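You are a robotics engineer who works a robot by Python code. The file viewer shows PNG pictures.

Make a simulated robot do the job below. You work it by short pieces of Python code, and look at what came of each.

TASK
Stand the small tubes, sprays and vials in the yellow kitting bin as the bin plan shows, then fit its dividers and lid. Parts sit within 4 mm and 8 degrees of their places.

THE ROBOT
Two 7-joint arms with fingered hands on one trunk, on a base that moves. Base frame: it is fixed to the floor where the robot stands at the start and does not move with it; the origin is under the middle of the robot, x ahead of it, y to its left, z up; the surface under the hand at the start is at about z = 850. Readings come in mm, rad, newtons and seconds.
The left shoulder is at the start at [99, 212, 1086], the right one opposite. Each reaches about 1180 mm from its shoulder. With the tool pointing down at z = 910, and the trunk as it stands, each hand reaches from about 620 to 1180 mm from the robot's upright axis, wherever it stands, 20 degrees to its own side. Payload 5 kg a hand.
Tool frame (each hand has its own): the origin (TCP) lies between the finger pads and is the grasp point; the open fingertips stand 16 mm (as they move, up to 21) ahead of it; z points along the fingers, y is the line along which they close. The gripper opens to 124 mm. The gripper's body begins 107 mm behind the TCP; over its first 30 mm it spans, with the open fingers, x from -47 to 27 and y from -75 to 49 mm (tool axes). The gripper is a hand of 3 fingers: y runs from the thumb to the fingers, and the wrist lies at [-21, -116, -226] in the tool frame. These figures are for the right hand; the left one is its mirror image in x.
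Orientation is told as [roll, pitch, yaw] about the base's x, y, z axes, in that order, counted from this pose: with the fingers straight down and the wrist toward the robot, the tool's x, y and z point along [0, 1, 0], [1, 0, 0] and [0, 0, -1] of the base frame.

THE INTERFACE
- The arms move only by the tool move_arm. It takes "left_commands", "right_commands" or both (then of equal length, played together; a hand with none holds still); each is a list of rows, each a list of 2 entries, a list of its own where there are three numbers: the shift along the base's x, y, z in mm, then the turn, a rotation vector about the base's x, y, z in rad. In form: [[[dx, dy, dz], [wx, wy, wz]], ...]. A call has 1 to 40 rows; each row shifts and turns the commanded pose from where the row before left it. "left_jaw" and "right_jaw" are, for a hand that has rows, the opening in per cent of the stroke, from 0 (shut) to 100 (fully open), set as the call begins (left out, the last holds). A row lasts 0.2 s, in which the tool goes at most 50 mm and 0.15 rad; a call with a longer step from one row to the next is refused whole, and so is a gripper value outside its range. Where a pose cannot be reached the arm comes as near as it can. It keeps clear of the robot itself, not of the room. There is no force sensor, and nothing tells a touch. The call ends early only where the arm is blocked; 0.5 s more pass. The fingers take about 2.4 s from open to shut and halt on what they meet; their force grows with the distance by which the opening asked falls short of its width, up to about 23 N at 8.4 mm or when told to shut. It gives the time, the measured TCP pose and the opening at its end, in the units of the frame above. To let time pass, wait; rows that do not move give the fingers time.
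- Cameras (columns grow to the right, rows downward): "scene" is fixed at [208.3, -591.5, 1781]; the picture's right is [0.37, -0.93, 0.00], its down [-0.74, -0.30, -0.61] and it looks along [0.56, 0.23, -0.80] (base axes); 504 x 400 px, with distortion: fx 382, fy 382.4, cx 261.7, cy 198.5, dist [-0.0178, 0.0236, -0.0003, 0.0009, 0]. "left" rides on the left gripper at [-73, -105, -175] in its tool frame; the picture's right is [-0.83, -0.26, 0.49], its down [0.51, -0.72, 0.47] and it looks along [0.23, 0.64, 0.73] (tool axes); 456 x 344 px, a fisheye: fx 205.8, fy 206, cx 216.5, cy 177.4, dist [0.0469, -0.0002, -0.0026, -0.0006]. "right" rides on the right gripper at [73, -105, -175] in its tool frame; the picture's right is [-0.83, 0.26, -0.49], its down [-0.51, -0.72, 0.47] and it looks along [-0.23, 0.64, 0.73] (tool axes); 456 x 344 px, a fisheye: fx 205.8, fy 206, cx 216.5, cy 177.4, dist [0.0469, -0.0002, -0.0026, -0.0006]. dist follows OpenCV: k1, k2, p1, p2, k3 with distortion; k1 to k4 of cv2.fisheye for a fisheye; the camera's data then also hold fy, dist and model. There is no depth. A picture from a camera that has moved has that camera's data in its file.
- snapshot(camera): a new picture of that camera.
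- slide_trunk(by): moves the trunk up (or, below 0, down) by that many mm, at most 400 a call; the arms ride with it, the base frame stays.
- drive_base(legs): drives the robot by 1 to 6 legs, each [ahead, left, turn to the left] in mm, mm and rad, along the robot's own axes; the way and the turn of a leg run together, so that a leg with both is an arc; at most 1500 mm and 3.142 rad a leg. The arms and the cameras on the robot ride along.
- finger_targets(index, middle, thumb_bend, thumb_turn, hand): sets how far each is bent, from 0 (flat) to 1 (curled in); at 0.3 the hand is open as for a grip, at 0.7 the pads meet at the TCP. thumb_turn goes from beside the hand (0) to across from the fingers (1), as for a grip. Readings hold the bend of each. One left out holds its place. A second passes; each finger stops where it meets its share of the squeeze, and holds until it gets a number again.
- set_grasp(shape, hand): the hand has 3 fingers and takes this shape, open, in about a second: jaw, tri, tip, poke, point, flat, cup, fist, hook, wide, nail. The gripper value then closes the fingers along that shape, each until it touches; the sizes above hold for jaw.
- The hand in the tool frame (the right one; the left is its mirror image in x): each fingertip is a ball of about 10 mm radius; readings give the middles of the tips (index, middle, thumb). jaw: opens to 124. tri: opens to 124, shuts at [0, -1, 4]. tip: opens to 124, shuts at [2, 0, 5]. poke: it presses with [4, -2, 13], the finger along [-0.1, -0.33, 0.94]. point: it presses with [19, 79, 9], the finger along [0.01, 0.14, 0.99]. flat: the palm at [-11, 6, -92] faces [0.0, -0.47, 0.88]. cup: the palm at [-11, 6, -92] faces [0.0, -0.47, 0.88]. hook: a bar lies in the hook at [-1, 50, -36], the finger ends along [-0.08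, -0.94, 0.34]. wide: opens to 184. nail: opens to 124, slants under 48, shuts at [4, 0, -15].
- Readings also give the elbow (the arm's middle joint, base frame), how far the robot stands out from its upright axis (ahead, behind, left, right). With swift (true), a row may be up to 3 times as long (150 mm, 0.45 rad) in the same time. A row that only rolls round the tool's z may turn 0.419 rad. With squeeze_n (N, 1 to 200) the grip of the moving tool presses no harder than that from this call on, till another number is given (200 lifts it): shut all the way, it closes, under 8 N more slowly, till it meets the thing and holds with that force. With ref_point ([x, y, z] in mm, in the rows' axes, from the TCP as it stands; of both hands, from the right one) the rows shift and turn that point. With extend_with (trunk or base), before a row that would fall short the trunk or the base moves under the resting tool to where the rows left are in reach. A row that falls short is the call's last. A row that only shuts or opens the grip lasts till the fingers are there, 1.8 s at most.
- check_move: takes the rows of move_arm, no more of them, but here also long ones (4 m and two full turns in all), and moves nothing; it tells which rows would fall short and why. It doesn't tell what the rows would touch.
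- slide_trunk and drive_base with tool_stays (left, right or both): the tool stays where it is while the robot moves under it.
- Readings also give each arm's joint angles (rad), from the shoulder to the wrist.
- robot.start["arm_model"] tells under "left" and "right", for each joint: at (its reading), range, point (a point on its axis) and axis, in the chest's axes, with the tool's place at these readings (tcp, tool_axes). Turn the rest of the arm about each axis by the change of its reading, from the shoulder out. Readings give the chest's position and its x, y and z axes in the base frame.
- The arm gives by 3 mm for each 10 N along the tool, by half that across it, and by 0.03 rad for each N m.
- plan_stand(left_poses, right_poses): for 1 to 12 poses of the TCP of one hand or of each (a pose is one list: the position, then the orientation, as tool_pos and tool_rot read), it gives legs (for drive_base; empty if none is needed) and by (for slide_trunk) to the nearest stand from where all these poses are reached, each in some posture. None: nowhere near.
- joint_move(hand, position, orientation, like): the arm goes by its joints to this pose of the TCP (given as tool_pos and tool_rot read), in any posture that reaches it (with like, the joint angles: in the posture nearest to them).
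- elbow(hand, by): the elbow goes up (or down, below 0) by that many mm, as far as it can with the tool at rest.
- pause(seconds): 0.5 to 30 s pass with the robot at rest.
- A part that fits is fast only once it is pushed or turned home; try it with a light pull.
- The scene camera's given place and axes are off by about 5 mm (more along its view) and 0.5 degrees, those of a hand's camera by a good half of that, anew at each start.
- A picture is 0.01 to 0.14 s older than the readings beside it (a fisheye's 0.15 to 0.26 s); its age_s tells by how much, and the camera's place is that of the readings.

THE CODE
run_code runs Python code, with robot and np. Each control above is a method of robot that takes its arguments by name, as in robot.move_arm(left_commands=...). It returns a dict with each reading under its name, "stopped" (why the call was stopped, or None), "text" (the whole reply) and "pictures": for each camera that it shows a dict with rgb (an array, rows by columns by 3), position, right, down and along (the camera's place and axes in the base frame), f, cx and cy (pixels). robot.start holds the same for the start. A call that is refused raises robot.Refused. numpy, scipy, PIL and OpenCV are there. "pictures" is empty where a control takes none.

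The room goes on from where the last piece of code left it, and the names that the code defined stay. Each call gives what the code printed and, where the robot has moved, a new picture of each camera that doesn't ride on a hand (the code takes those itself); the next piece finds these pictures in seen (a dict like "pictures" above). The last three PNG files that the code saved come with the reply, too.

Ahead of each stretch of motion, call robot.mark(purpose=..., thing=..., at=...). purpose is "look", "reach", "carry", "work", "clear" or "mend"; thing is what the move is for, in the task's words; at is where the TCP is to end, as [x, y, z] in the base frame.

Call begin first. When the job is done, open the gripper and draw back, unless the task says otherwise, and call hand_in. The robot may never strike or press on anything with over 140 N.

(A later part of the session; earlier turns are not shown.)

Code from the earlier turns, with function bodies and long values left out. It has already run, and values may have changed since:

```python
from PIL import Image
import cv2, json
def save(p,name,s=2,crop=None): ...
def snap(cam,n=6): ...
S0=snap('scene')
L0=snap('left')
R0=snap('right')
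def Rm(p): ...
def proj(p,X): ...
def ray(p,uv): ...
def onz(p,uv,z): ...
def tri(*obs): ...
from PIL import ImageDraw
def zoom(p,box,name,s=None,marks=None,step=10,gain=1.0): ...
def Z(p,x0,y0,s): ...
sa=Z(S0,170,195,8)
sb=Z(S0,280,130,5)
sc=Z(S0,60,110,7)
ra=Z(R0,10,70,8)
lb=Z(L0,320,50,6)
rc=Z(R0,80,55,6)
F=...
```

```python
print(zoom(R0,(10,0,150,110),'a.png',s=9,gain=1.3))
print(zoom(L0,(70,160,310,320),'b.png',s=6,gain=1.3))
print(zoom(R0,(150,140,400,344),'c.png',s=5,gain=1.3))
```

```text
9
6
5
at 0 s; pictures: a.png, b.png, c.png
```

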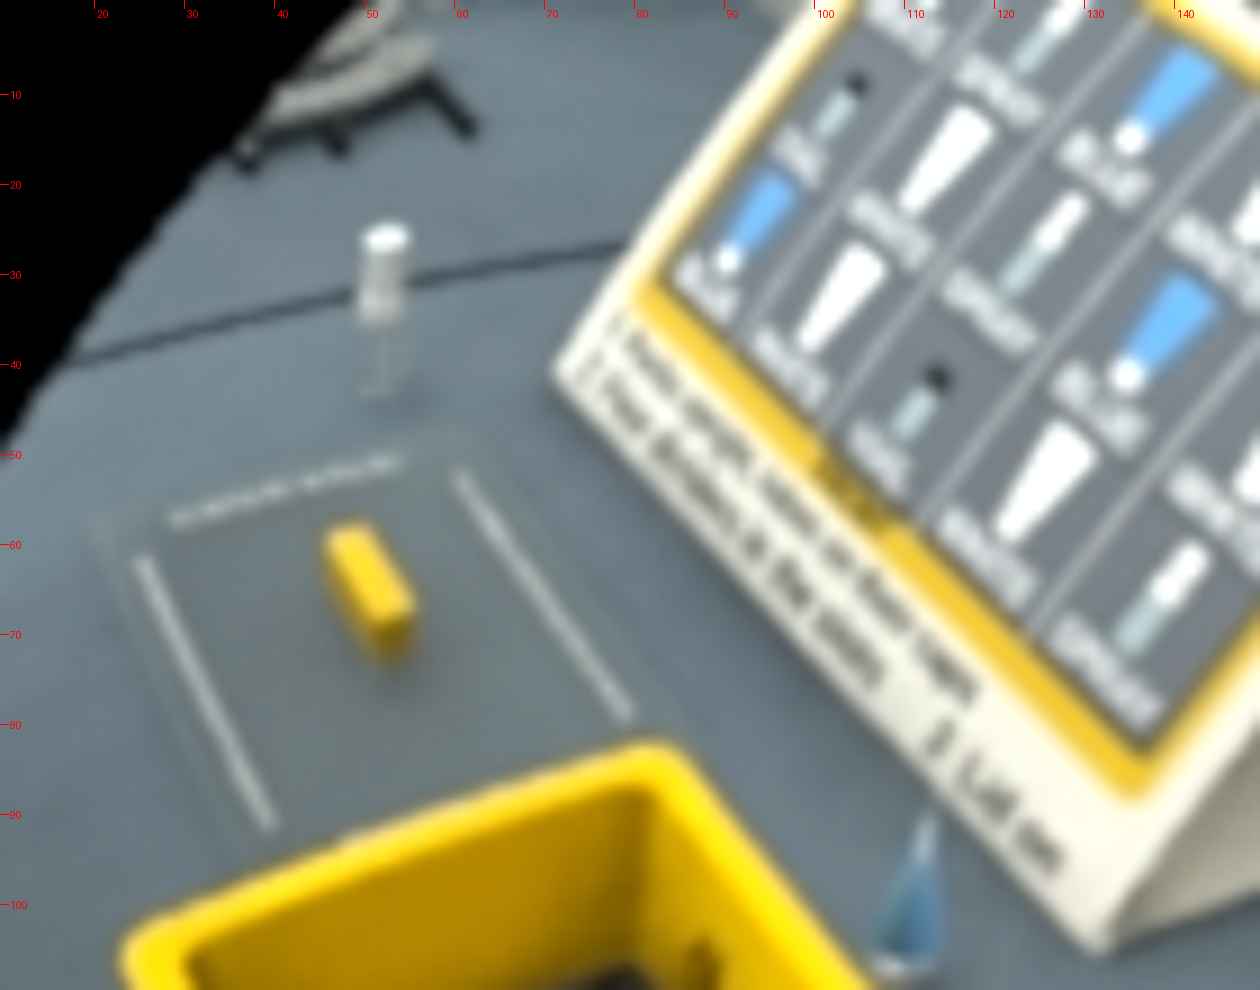

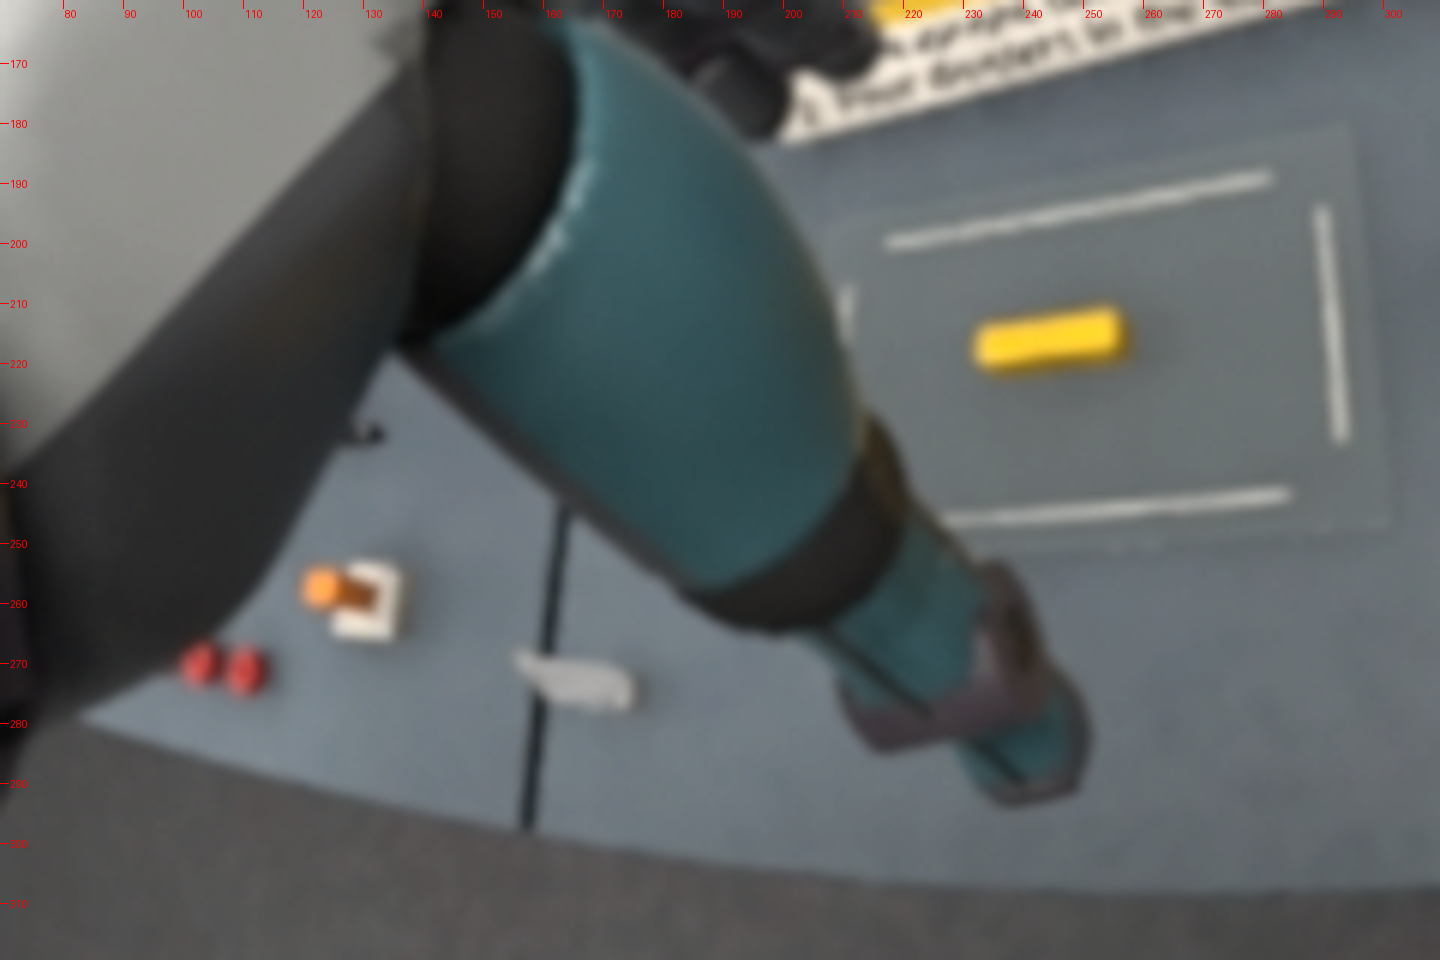

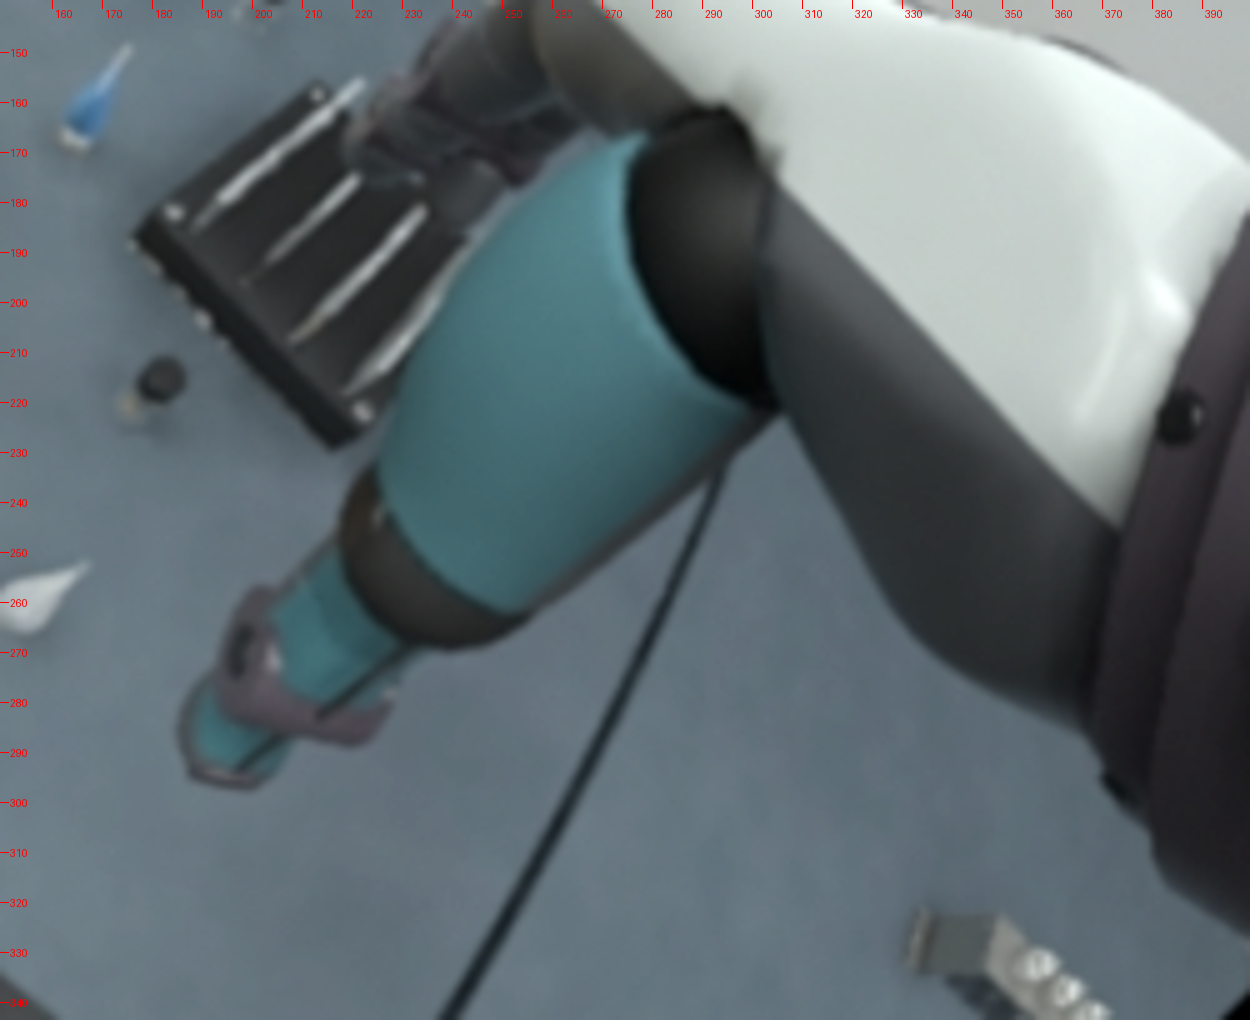

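```python
from scipy.optimize import least_squares
from scipy.spatial.transform import Rotation as Rot
CAL={'scene':np.zeros(6),'left':np.zeros(6),'right':np.zeros(6)}
def cor(p,c=None,extra=None):
    c=CAL[p['cam']] if c is None else c
    if extra is not None: c=c+extra
    R=Rm(p); U,_,Vt=np.linalg.svd(R); R=U@Vt
    q=dict(p); q['position']=p['position']+R.T@c[:3]
    R2=Rot.from_rotvec(c[3:]*1e-3).as_matrix().T@R
    q['right'],q['down'],q['along']=R2
    return q
rd=Z(R0,10,0,9); ld=Z(L0,70,160,6)
F.update({'lid bL':[sc(859,423),rd(457,474),ld(886,243)],'lid bR':[sc(1119,640),rd(631,720),ld(1273,177)],
'lid fR':[sc(886,821),rd(272,829),ld(1291,494)],'lid rb':[sc(1118,688),ld(1321,205)],'lid rf':[sc(945,823),ld(1342,443)],
'lid fL':[sc(627,581),rd(139,557)],'sign L':[sc(882,279),rd(553,370)],'spray3 top':[sc(700,232),rd(386,238)],
'knob':[sc(862,572),rd(368,573),ld(1047,336)],'w5 a':[sc(277,412),ld(516,652)]})
for k in ['spray1 top','screw r1','screw r2']: pass
names=list(F)
PRI={'scene':np.array([4,4,7,7,7,7.]),'left':np.array([2.5,2.5,2.5,4,4,4.]),'right':np.array([2.5,2.5,2.5,4,4,4.])}
def res(x):
    C={c:x[6*i:6*i+6] for i,c in enumerate(['scene','left','right'])}
    P={id(p):cor(p,C[p['cam']]) for p in (S0,L0,R0)}
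    r=[C[c]/PRI[c] for c in C]
    X=x[18:].reshape(-1,3)
    for k,Xk in zip(names,X):
        for p,uv in F[k]: r.append((proj(P[id(p)],Xk)[0]-uv)/0.5)
    r.append([(X[names.index('sign corner'),2]-851)/3,(X[names.index('sign L'),2]-851)/3,(X[names.index('screw r1'),2]-X[names.index('screw f1'),2]),(X[names.index('screw r2'),2]-X[names.index('screw f1'),2])])
    return np.concatenate(r)
x0=np.concatenate([np.zeros(18)]+[tri(*F[k])[0] for k in names])
sol=least_squares(res,x0,loss='soft_l1')
for i,c in enumerate(['scene','left','right']): CAL[c]=sol.x[6*i:6*i+6]; print(c,CAL[c].round(1))
def T(*obs): return tri(*[(cor(p),uv) for p,uv in obs])
for k in names: print(k,*T(*F[k]))
def ortho(p,z,c,yaw,w,h,s,name=None,gain=1.0,grid=20):
    # picture up = direction yaw
    a=np.array([np.cos(yaw),np.sin(yaw)]); b=np.array([np.sin(yaw),-np.cos(yaw)])
    U,V=np.meshgrid((np.arange(int(w*s))+.5)/s-w/2,h/2-(np.arange(int(h*s))+.5)/s)
    X=np.stack([c[0]+U*b[0]+V*a[0],c[1]+U*b[1]+V*a[1],np.full_like(U,z)],-1)
    uv=proj(cor(p),X.reshape(-1,3)).reshape(U.shape+(2,)).astype(np.float32)
    im=cv2.remap(p['rgb'],uv[...,0],uv[...,1],cv2.INTER_CUBIC)
    im=Image.fromarray(np.clip(im*float(gain),0,255).astype(np.uint8)); d=ImageDraw.Draw(im)
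    for u in np.arange(-(w//2//grid)*grid,w/2,grid):
        for v in np.arange(-(h//2//grid)*grid,h/2,grid):
            X=(u+w/2)*s;Y=(h/2-v)*s; d.ellipse([X-1,Y-1,X+1,Y+1],fill='red')
        d.text(((u+w/2)*s,0),'%g'%u,fill='red')
    for v in np.arange(-(h//2//grid)*grid,h/2,grid): d.text((0,(h/2-v)*s-5),'%g'%v,fill='red')
    if name: im.save(name)
    return im
ortho(S0,850,(750,-400),np.radians(-21),1300,700,1.1,'a.png',gain=1.3,grid=50)
```

```text
scene [ 2.9 -1.8  4.3 11.2  5.  -3.6]
left [ 0.1  1.3  0.1 -3.2 -1.3 -0.4]
right [ 0.4 -0.2 -0.9 -1.4  3.3  2.5]
in BL [ 729.5 -305.   929. ] [[0.4, -0.2], [-0.4, 0.1], [-0.0, 0.1]]
in BR [ 650.  -512.   930.4] [[0.1, -0.1], [-0.0, -0.1], [0.0, 0.2]]
in FR [ 523.5 -466.2  935.8] [[0.0, -0.1], [-0.1, 0.1]]
in FL [ 602.9 -259.1  930.1] [[-0.3, 0.8], [0.4, -0.6], [-0.1, -0.2]]
pocket c [ 627.3 -384.9  864.6] [[0.1, 0.0], [-0.2, 0.0], [-0.0, -0.2]]
screw f1 [ 568.4 -314.6  860.6] [[-0.0, -0.2], [0.1, 0.1], [0.1, 0.2]]
screw f2 [ 536.2 -399.2  860.8] [[-0.2, 0.0], [0.0, 0.1], [0.0, -0.2]]
screw r1 [ 593.6 -508.8  871. ] [[0.2, -0.1], [-0.2, 0.1]]
screw r2 [ 569.6 -497.1  860.9] [[0.0, -0.0], [-0.0, 0.0]]
spray1 top [ 569.  -566.3  912. ] [[0.1, -0.0], [-0.1, 0.0]]
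spray2 top [1112.8 -465.   918.9] [[-0.3, -0.0], [0.2, 0.1]]
vial1 top [ 859.4 -648.2  891. ] [[-0.1, 0.2], [0.2, -0.1], [-0.1, 0.0]]
rack s1 [ 802.6 -699.5  882.2] [[-0.2, -0.0], [-0.0, 0.2], [-0.1, -0.2]]
rack s2 [ 683.1 -654.6  880.6] [[-0.0, 0.4], [0.1, -0.3], [-0.1, -0.0]]
sign corner [ 845.9 -406.3  848.3] [[0.7, 0.1], [-0.7, -0.0], [-0.1, -0.2]]
w1 a [1006.6 -539.9  913.3] [[0.2, -0.3], [-0.4, 0.2], [0.1, -0.1]]
w1 b [1000.2 -572.   915.3] [[-0.1, 0.0], [0.0, 0.1], [-0.1, -0.1]]
w2 a [ 931.4 -569.8  911.5] [[0.0, 0.3], [0.4, -0.4], [-0.1, 0.4]]
w2 b [ 930.6 -601.6  916.8] [[-0.0, -0.1], [-0.1, 0.1], [0.0, -0.1]]
w3 a [ 860.1 -578.1  911. ] [[0.7, 0.2], [-0.3, -0.6], [0.1, 0.4]]
w3 b [ 856.1 -608.1  915.4] [[-0.1, -0.3], [-0.0, 0.2], [0.1, 0.0]]
b1 far [ 807.9 -357.1  906.9] [[0.2, 1.3], [0.8, -1.3], [-0.5, 0.7]]
b2 far [ 731.3 -594.9  912.3] [[0.0, -0.3], [-0.3, 0.3], [0.0, -0.2]]
div1 far [ 797.9 -712.1  915.4] [[-0.1, 0.1], [0.2, -0.1], [-0.0, 0.1]]
lid bL [896.8 -42.6 850.4] [[-0.2, -0.1], [0.1, 0.0], [0.2, 0.1]]
lid bR [ 827.6 -211.6  850.3] [[0.1, 0.0], [-0.1, 0.0], [-0.0, -0.1]]
lid fR [ 705.5 -161.9  851.3] [[-0.4, -0.3], [0.1, 0.3], [0.3, -0.1]]
lid rb [ 804.2 -222.6  850.7] [[0.1, -0.1], [0.1, 0.2]]
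lid rf [ 714.1 -186.1  849.9] [[0.0, -0.0], [-0.0, 0.1]]
lid fL [772.1   3.8 853.6] [[-0.1, 0.1], [0.1, -0.0]]
sign L [979.7 -10.2 855.3] [[-0.0, 0.0], [0.0, -0.0]]
spray3 top [923.5  42.7 917.7] [[0.1, -0.1], [-0.1, 0.0]]
knob [ 799.9 -103.5  877.3] [[-0.1, 0.3], [0.2, -0.2], [-0.1, 0.1]]
w5 a [759.6 157.9 912.6] [[0.1, 0.2], [-0.3, -0.0]]
at 0 s; pictures: a.png
```

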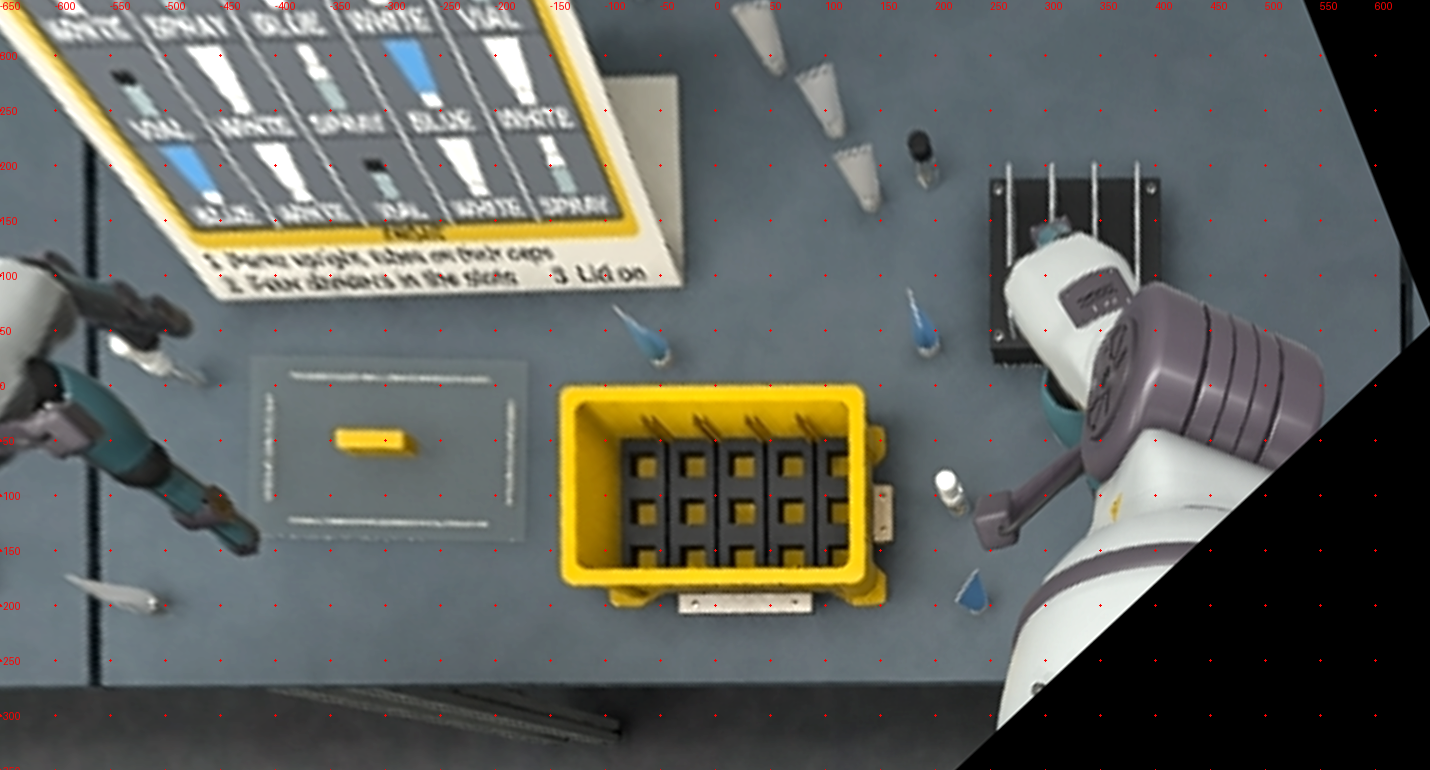

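```python
def hcat(ims,name):
    W=sum(i.width for i in ims);H=max(i.height for i in ims); o=Image.new('RGB',(W,H));x=0
    for i in ims: o.paste(i,(x,0)); x+=i.width
    o.save(name) if name else None
    return o
def vcat(ims,name):
    H=sum(i.height for i in ims);W=max(i.width for i in ims); o=Image.new('RGB',(W,H));y=0
    for i in ims: o.paste(i,(0,y)); y+=i.height
    o.save(name) if name else None
    return o
yb=np.radians(-21); cb=(627.3,-384.9)
vcat([ortho(p,865,cb,yb,280,170,3,gain=1.6,grid=10) for p in (S0,L0,R0)],'a.png')
vcat([ortho(p,930,cb,yb,280,190,3,gain=1.,grid=10) for p in (S0,L0,R0)],'b.png')
```

```text
at 0 s; pictures: a.png, b.png
```

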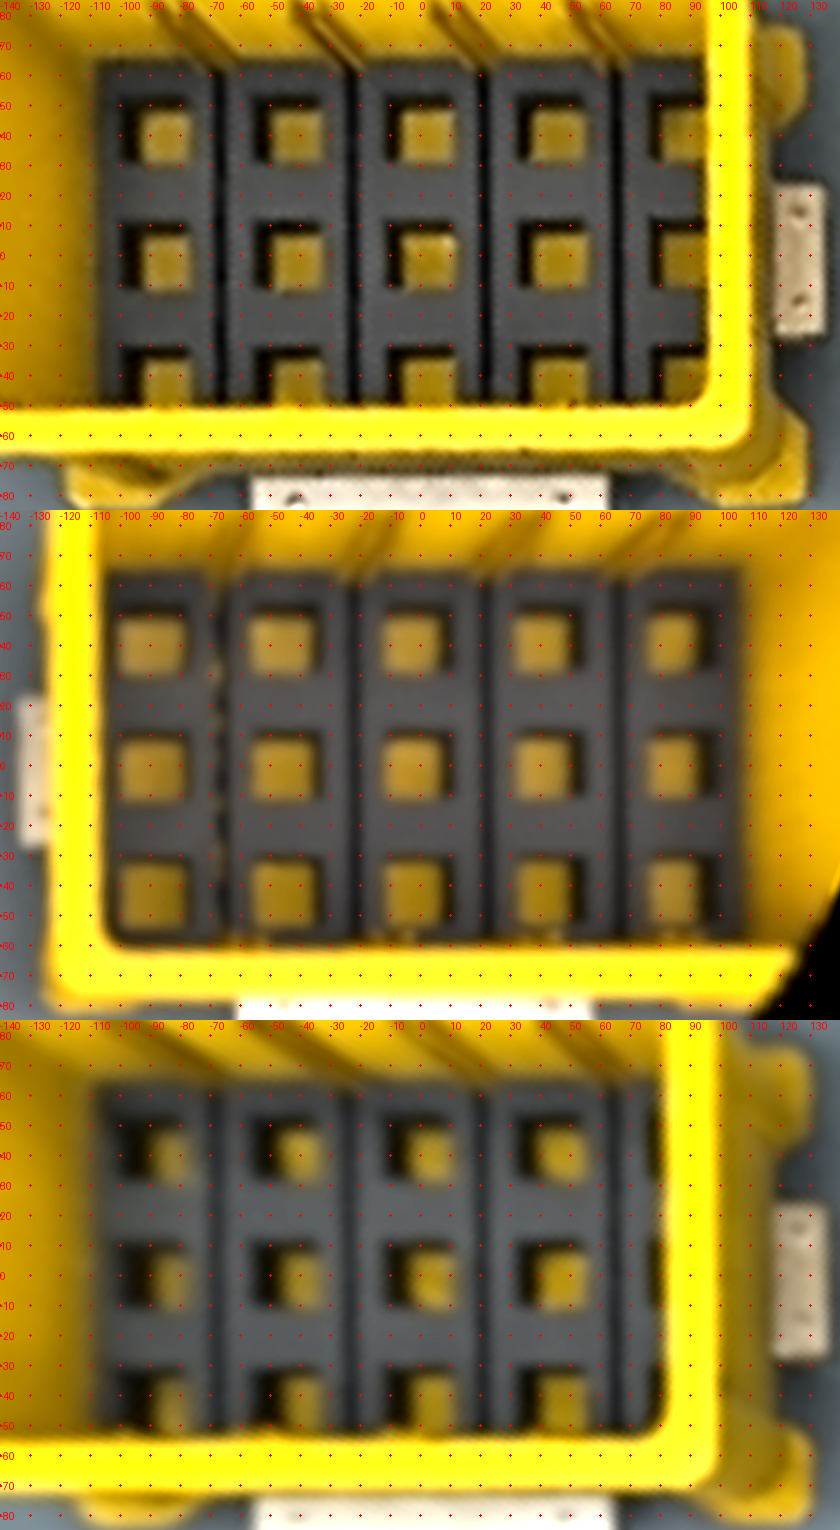

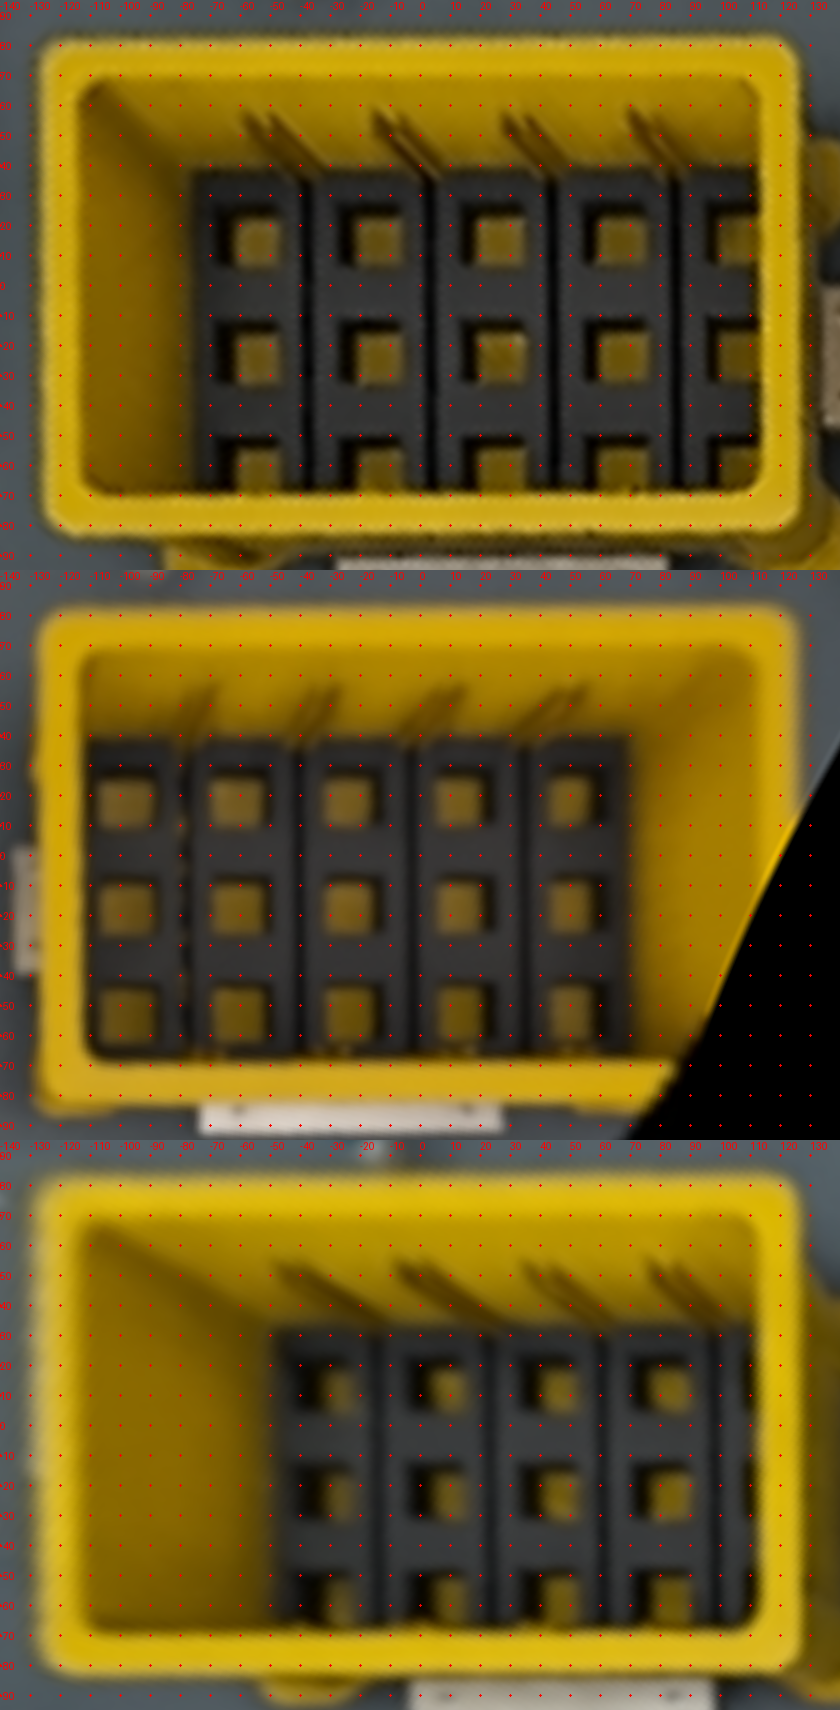

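```python
print(T((S0,np.array([321,124.])),(L0,np.array([306,24.])),(R0,np.array([197,25.]))))
print(T((S0,np.array([209.7,63.])),(L0,np.array([153.5,93.5]))))
ortho(S0,850,(950,-480),np.radians(-21),700,600,2,'a.png',gain=1.3,grid=50)
robot.mark(purpose='reach',thing='small tubes',at=[680,-134,1129])
r=robot.set_grasp(shape='tip',hand='left'); print(r['text'])
S1=snap('scene');L1=snap('left')
zoom(S1,(60,90,220,210),'b.png',gain=1.3); save(L1,'c.png',3)
```

```text
(array([ 981.7, -453. , 1113.7]), [[-0.4, -0.3], [-0.0, -0.8], [-0.3, 0.7]])
(array([1120.7,  -59.2, 1113.5]), [[-0.3, -0.2], [0.4, -0.0]])
time_s: 0.9
left_tool_pos: [679.6, -134.3, 1128.7]
left_tool_rot: [0.0, 0.0, 0.0]
left_finger_gap: 119.1
left_shape: tip
left_bend: [0.32, 0.9, 0.3, 0.97]
left_fingertips: [[-0.9, 66.7, 3.4], [12.5, -3.7, -50.7], [-0.1, -72.0, 1.6]]
left_joint angles: [2.531, 0.29, -1.349, 1.803, -1.841, 1.758, -1.689]
left_elbow: [538.7, 316.3, 1246.2]
right_tool_pos: [495.3, -669.7, 1116.2]
right_tool_rot: [0.0, 0.001, 0.001]
right_finger_gap: 123.7
right_shape: jaw
right_bend: [0.3, 0.3, 0.3, 0.97]
right_fingertips: [[8.7, 71.7, 4.7], [-16.1, 72.2, 4.6], [-0.1, -72.6, 1.7]]
right_joint angles: [0.958, 2.56, -0.74, 1.854, -0.281, 0.674, 2.47]
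right_elbow: [-0.5, -493.8, 1459.0]
trunk travel left (down, up): [-275.0, 288.0]
robot x, y, heading: [-4.1, -1.1, -0.003]
stands out: [760.0, 297.0, 388.0, 758.0]
chest position: [83.6, -0.5, 1098.4]
chest axes: [[0.8074, 0.0, -0.59], [0.0, 1.0, 0.0], [0.59, 0.0, 0.8074]]
at 1 s; pictures: scene, a.png, b.png, c.png
```

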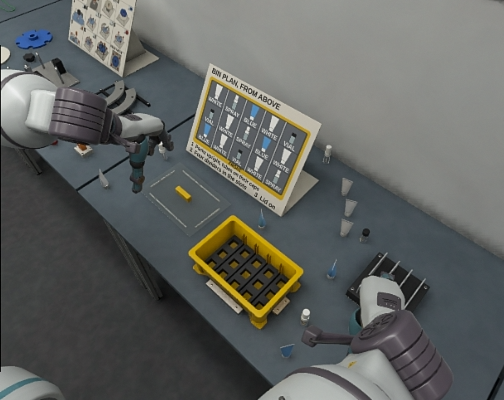

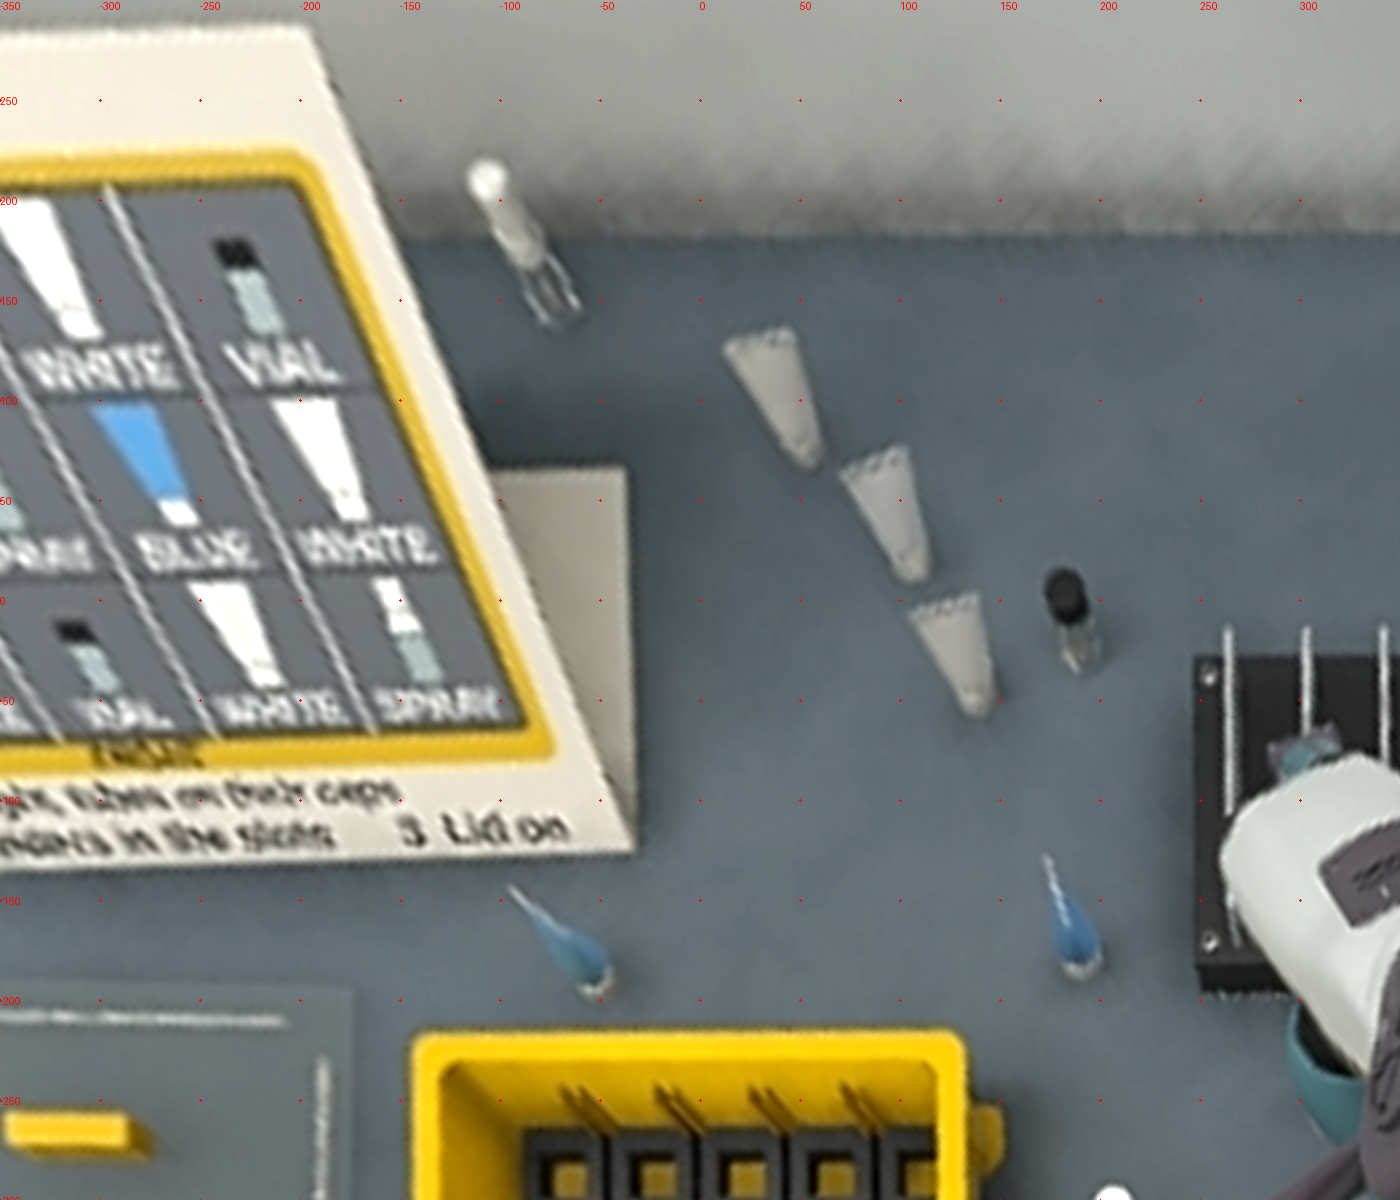

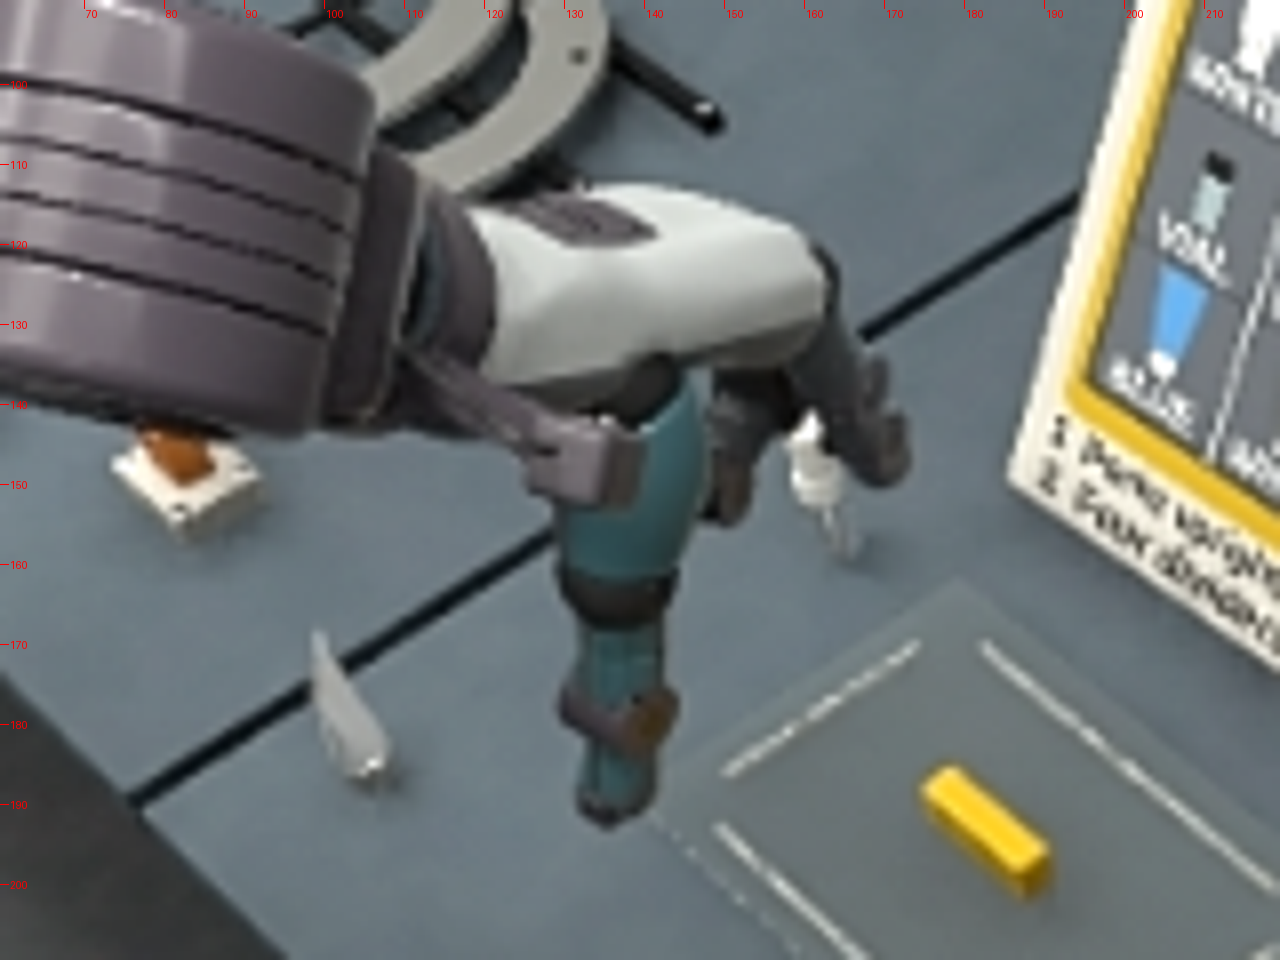

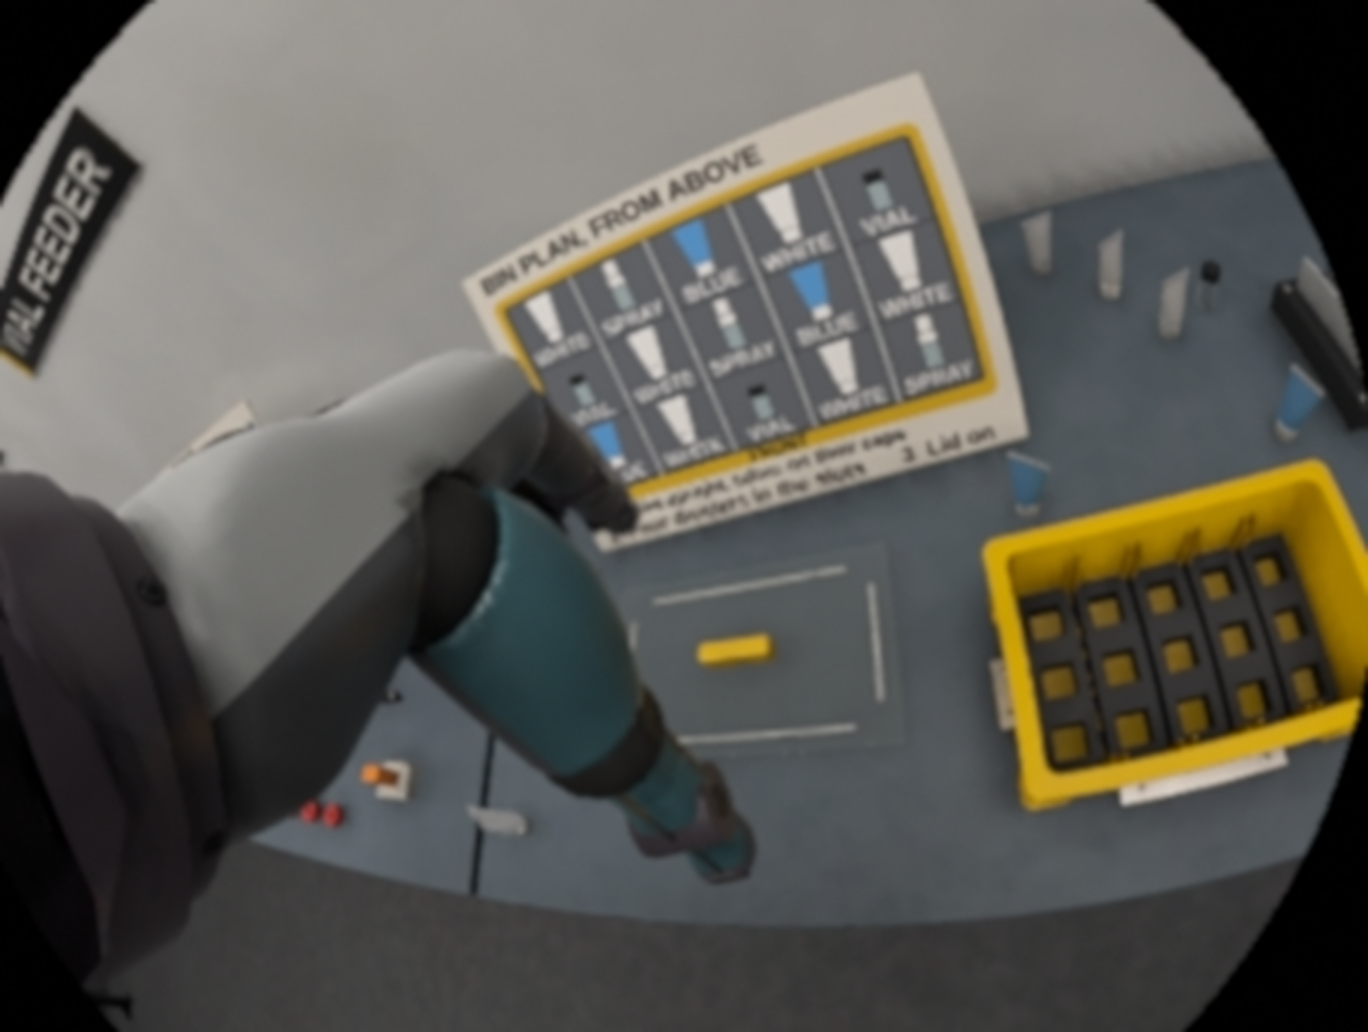

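```python
def plane(p,o,eu,ev,ur,vr,s,gain=1.0,grid=10,name=None,corr=True):
    o=np.array(o,float);eu=np.array(eu,float);ev=np.array(ev,float)
    U,V=np.meshgrid(ur[0]+(np.arange(int((ur[1]-ur[0])*s))+.5)/s,vr[1]-(np.arange(int((vr[1]-vr[0])*s))+.5)/s)
    X=o+U[...,None]*eu+V[...,None]*ev
    uv=proj(cor(p) if corr else p,X.reshape(-1,3)).reshape(U.shape+(2,)).astype(np.float32)
    im=cv2.remap(p['rgb'],uv[...,0],uv[...,1],cv2.INTER_CUBIC)
    im=Image.fromarray(np.clip(im*float(gain),0,255).astype(np.uint8)); d=ImageDraw.Draw(im)
    us=np.arange(np.ceil(ur[0]/grid)*grid,ur[1],grid); vs=np.arange(np.ceil(vr[0]/grid)*grid,vr[1],grid)
    for u in us:
        for v in vs:
            X=(u-ur[0])*s;Y=(vr[1]-v)*s; d.ellipse([X-1,Y-1,X+1,Y+1],fill='red')
        d.text(((u-ur[0])*s,0),'%g'%u,fill='red')
    for v in vs: d.text((0,(vr[1]-v)*s-5),'%g'%v,fill='red')
    if name: im.save(name)
    return im
def side(p,xy,z0=850,ur=(-30,30),vr=(-20,90),s=4,gain=1.4):
    d=np.array(xy[:2])-cor(p)['position'][:2]; d/=np.linalg.norm(d)
    return plane(p,[xy[0],xy[1],z0],[d[1],-d[0],0],[0,0,1],ur,vr,s,gain)
P0={'w1':(1003.4,-556),'w2':(931,-585.7),'w3':(858,-593),'v1':(859.4,-648.2),'b2':(718,-589),'s2':(1112.8,-465),'s3':(923.5,42.7),'b1':(797,-348)}
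vcat([hcat([side(p,P0[k]) for k in ['w1','w2','w3','v1','b2','s3']],None) for p in (S0,L0,R0)],'a.png')
Rt0=np.array([[0,1,0],[1,0,0],[0,0,-1.]]).T
def toolR(rot): return Rot.from_euler('xyz',rot).as_matrix()@Rt0
def handview(p,r,h,s=5,gain=1.6,x=0):
    R=toolR(r[h+'_tool_rot']); o=np.array(r[h+'_tool_pos'])+R[:,0]*x
    return plane(p,o,R[:,1],-R[:,2],(-110,110),(-80,150),s,gain)
handview(S1,r,'left').save('b.png')
```

```text
at 1 s; pictures: a.png, b.png
```

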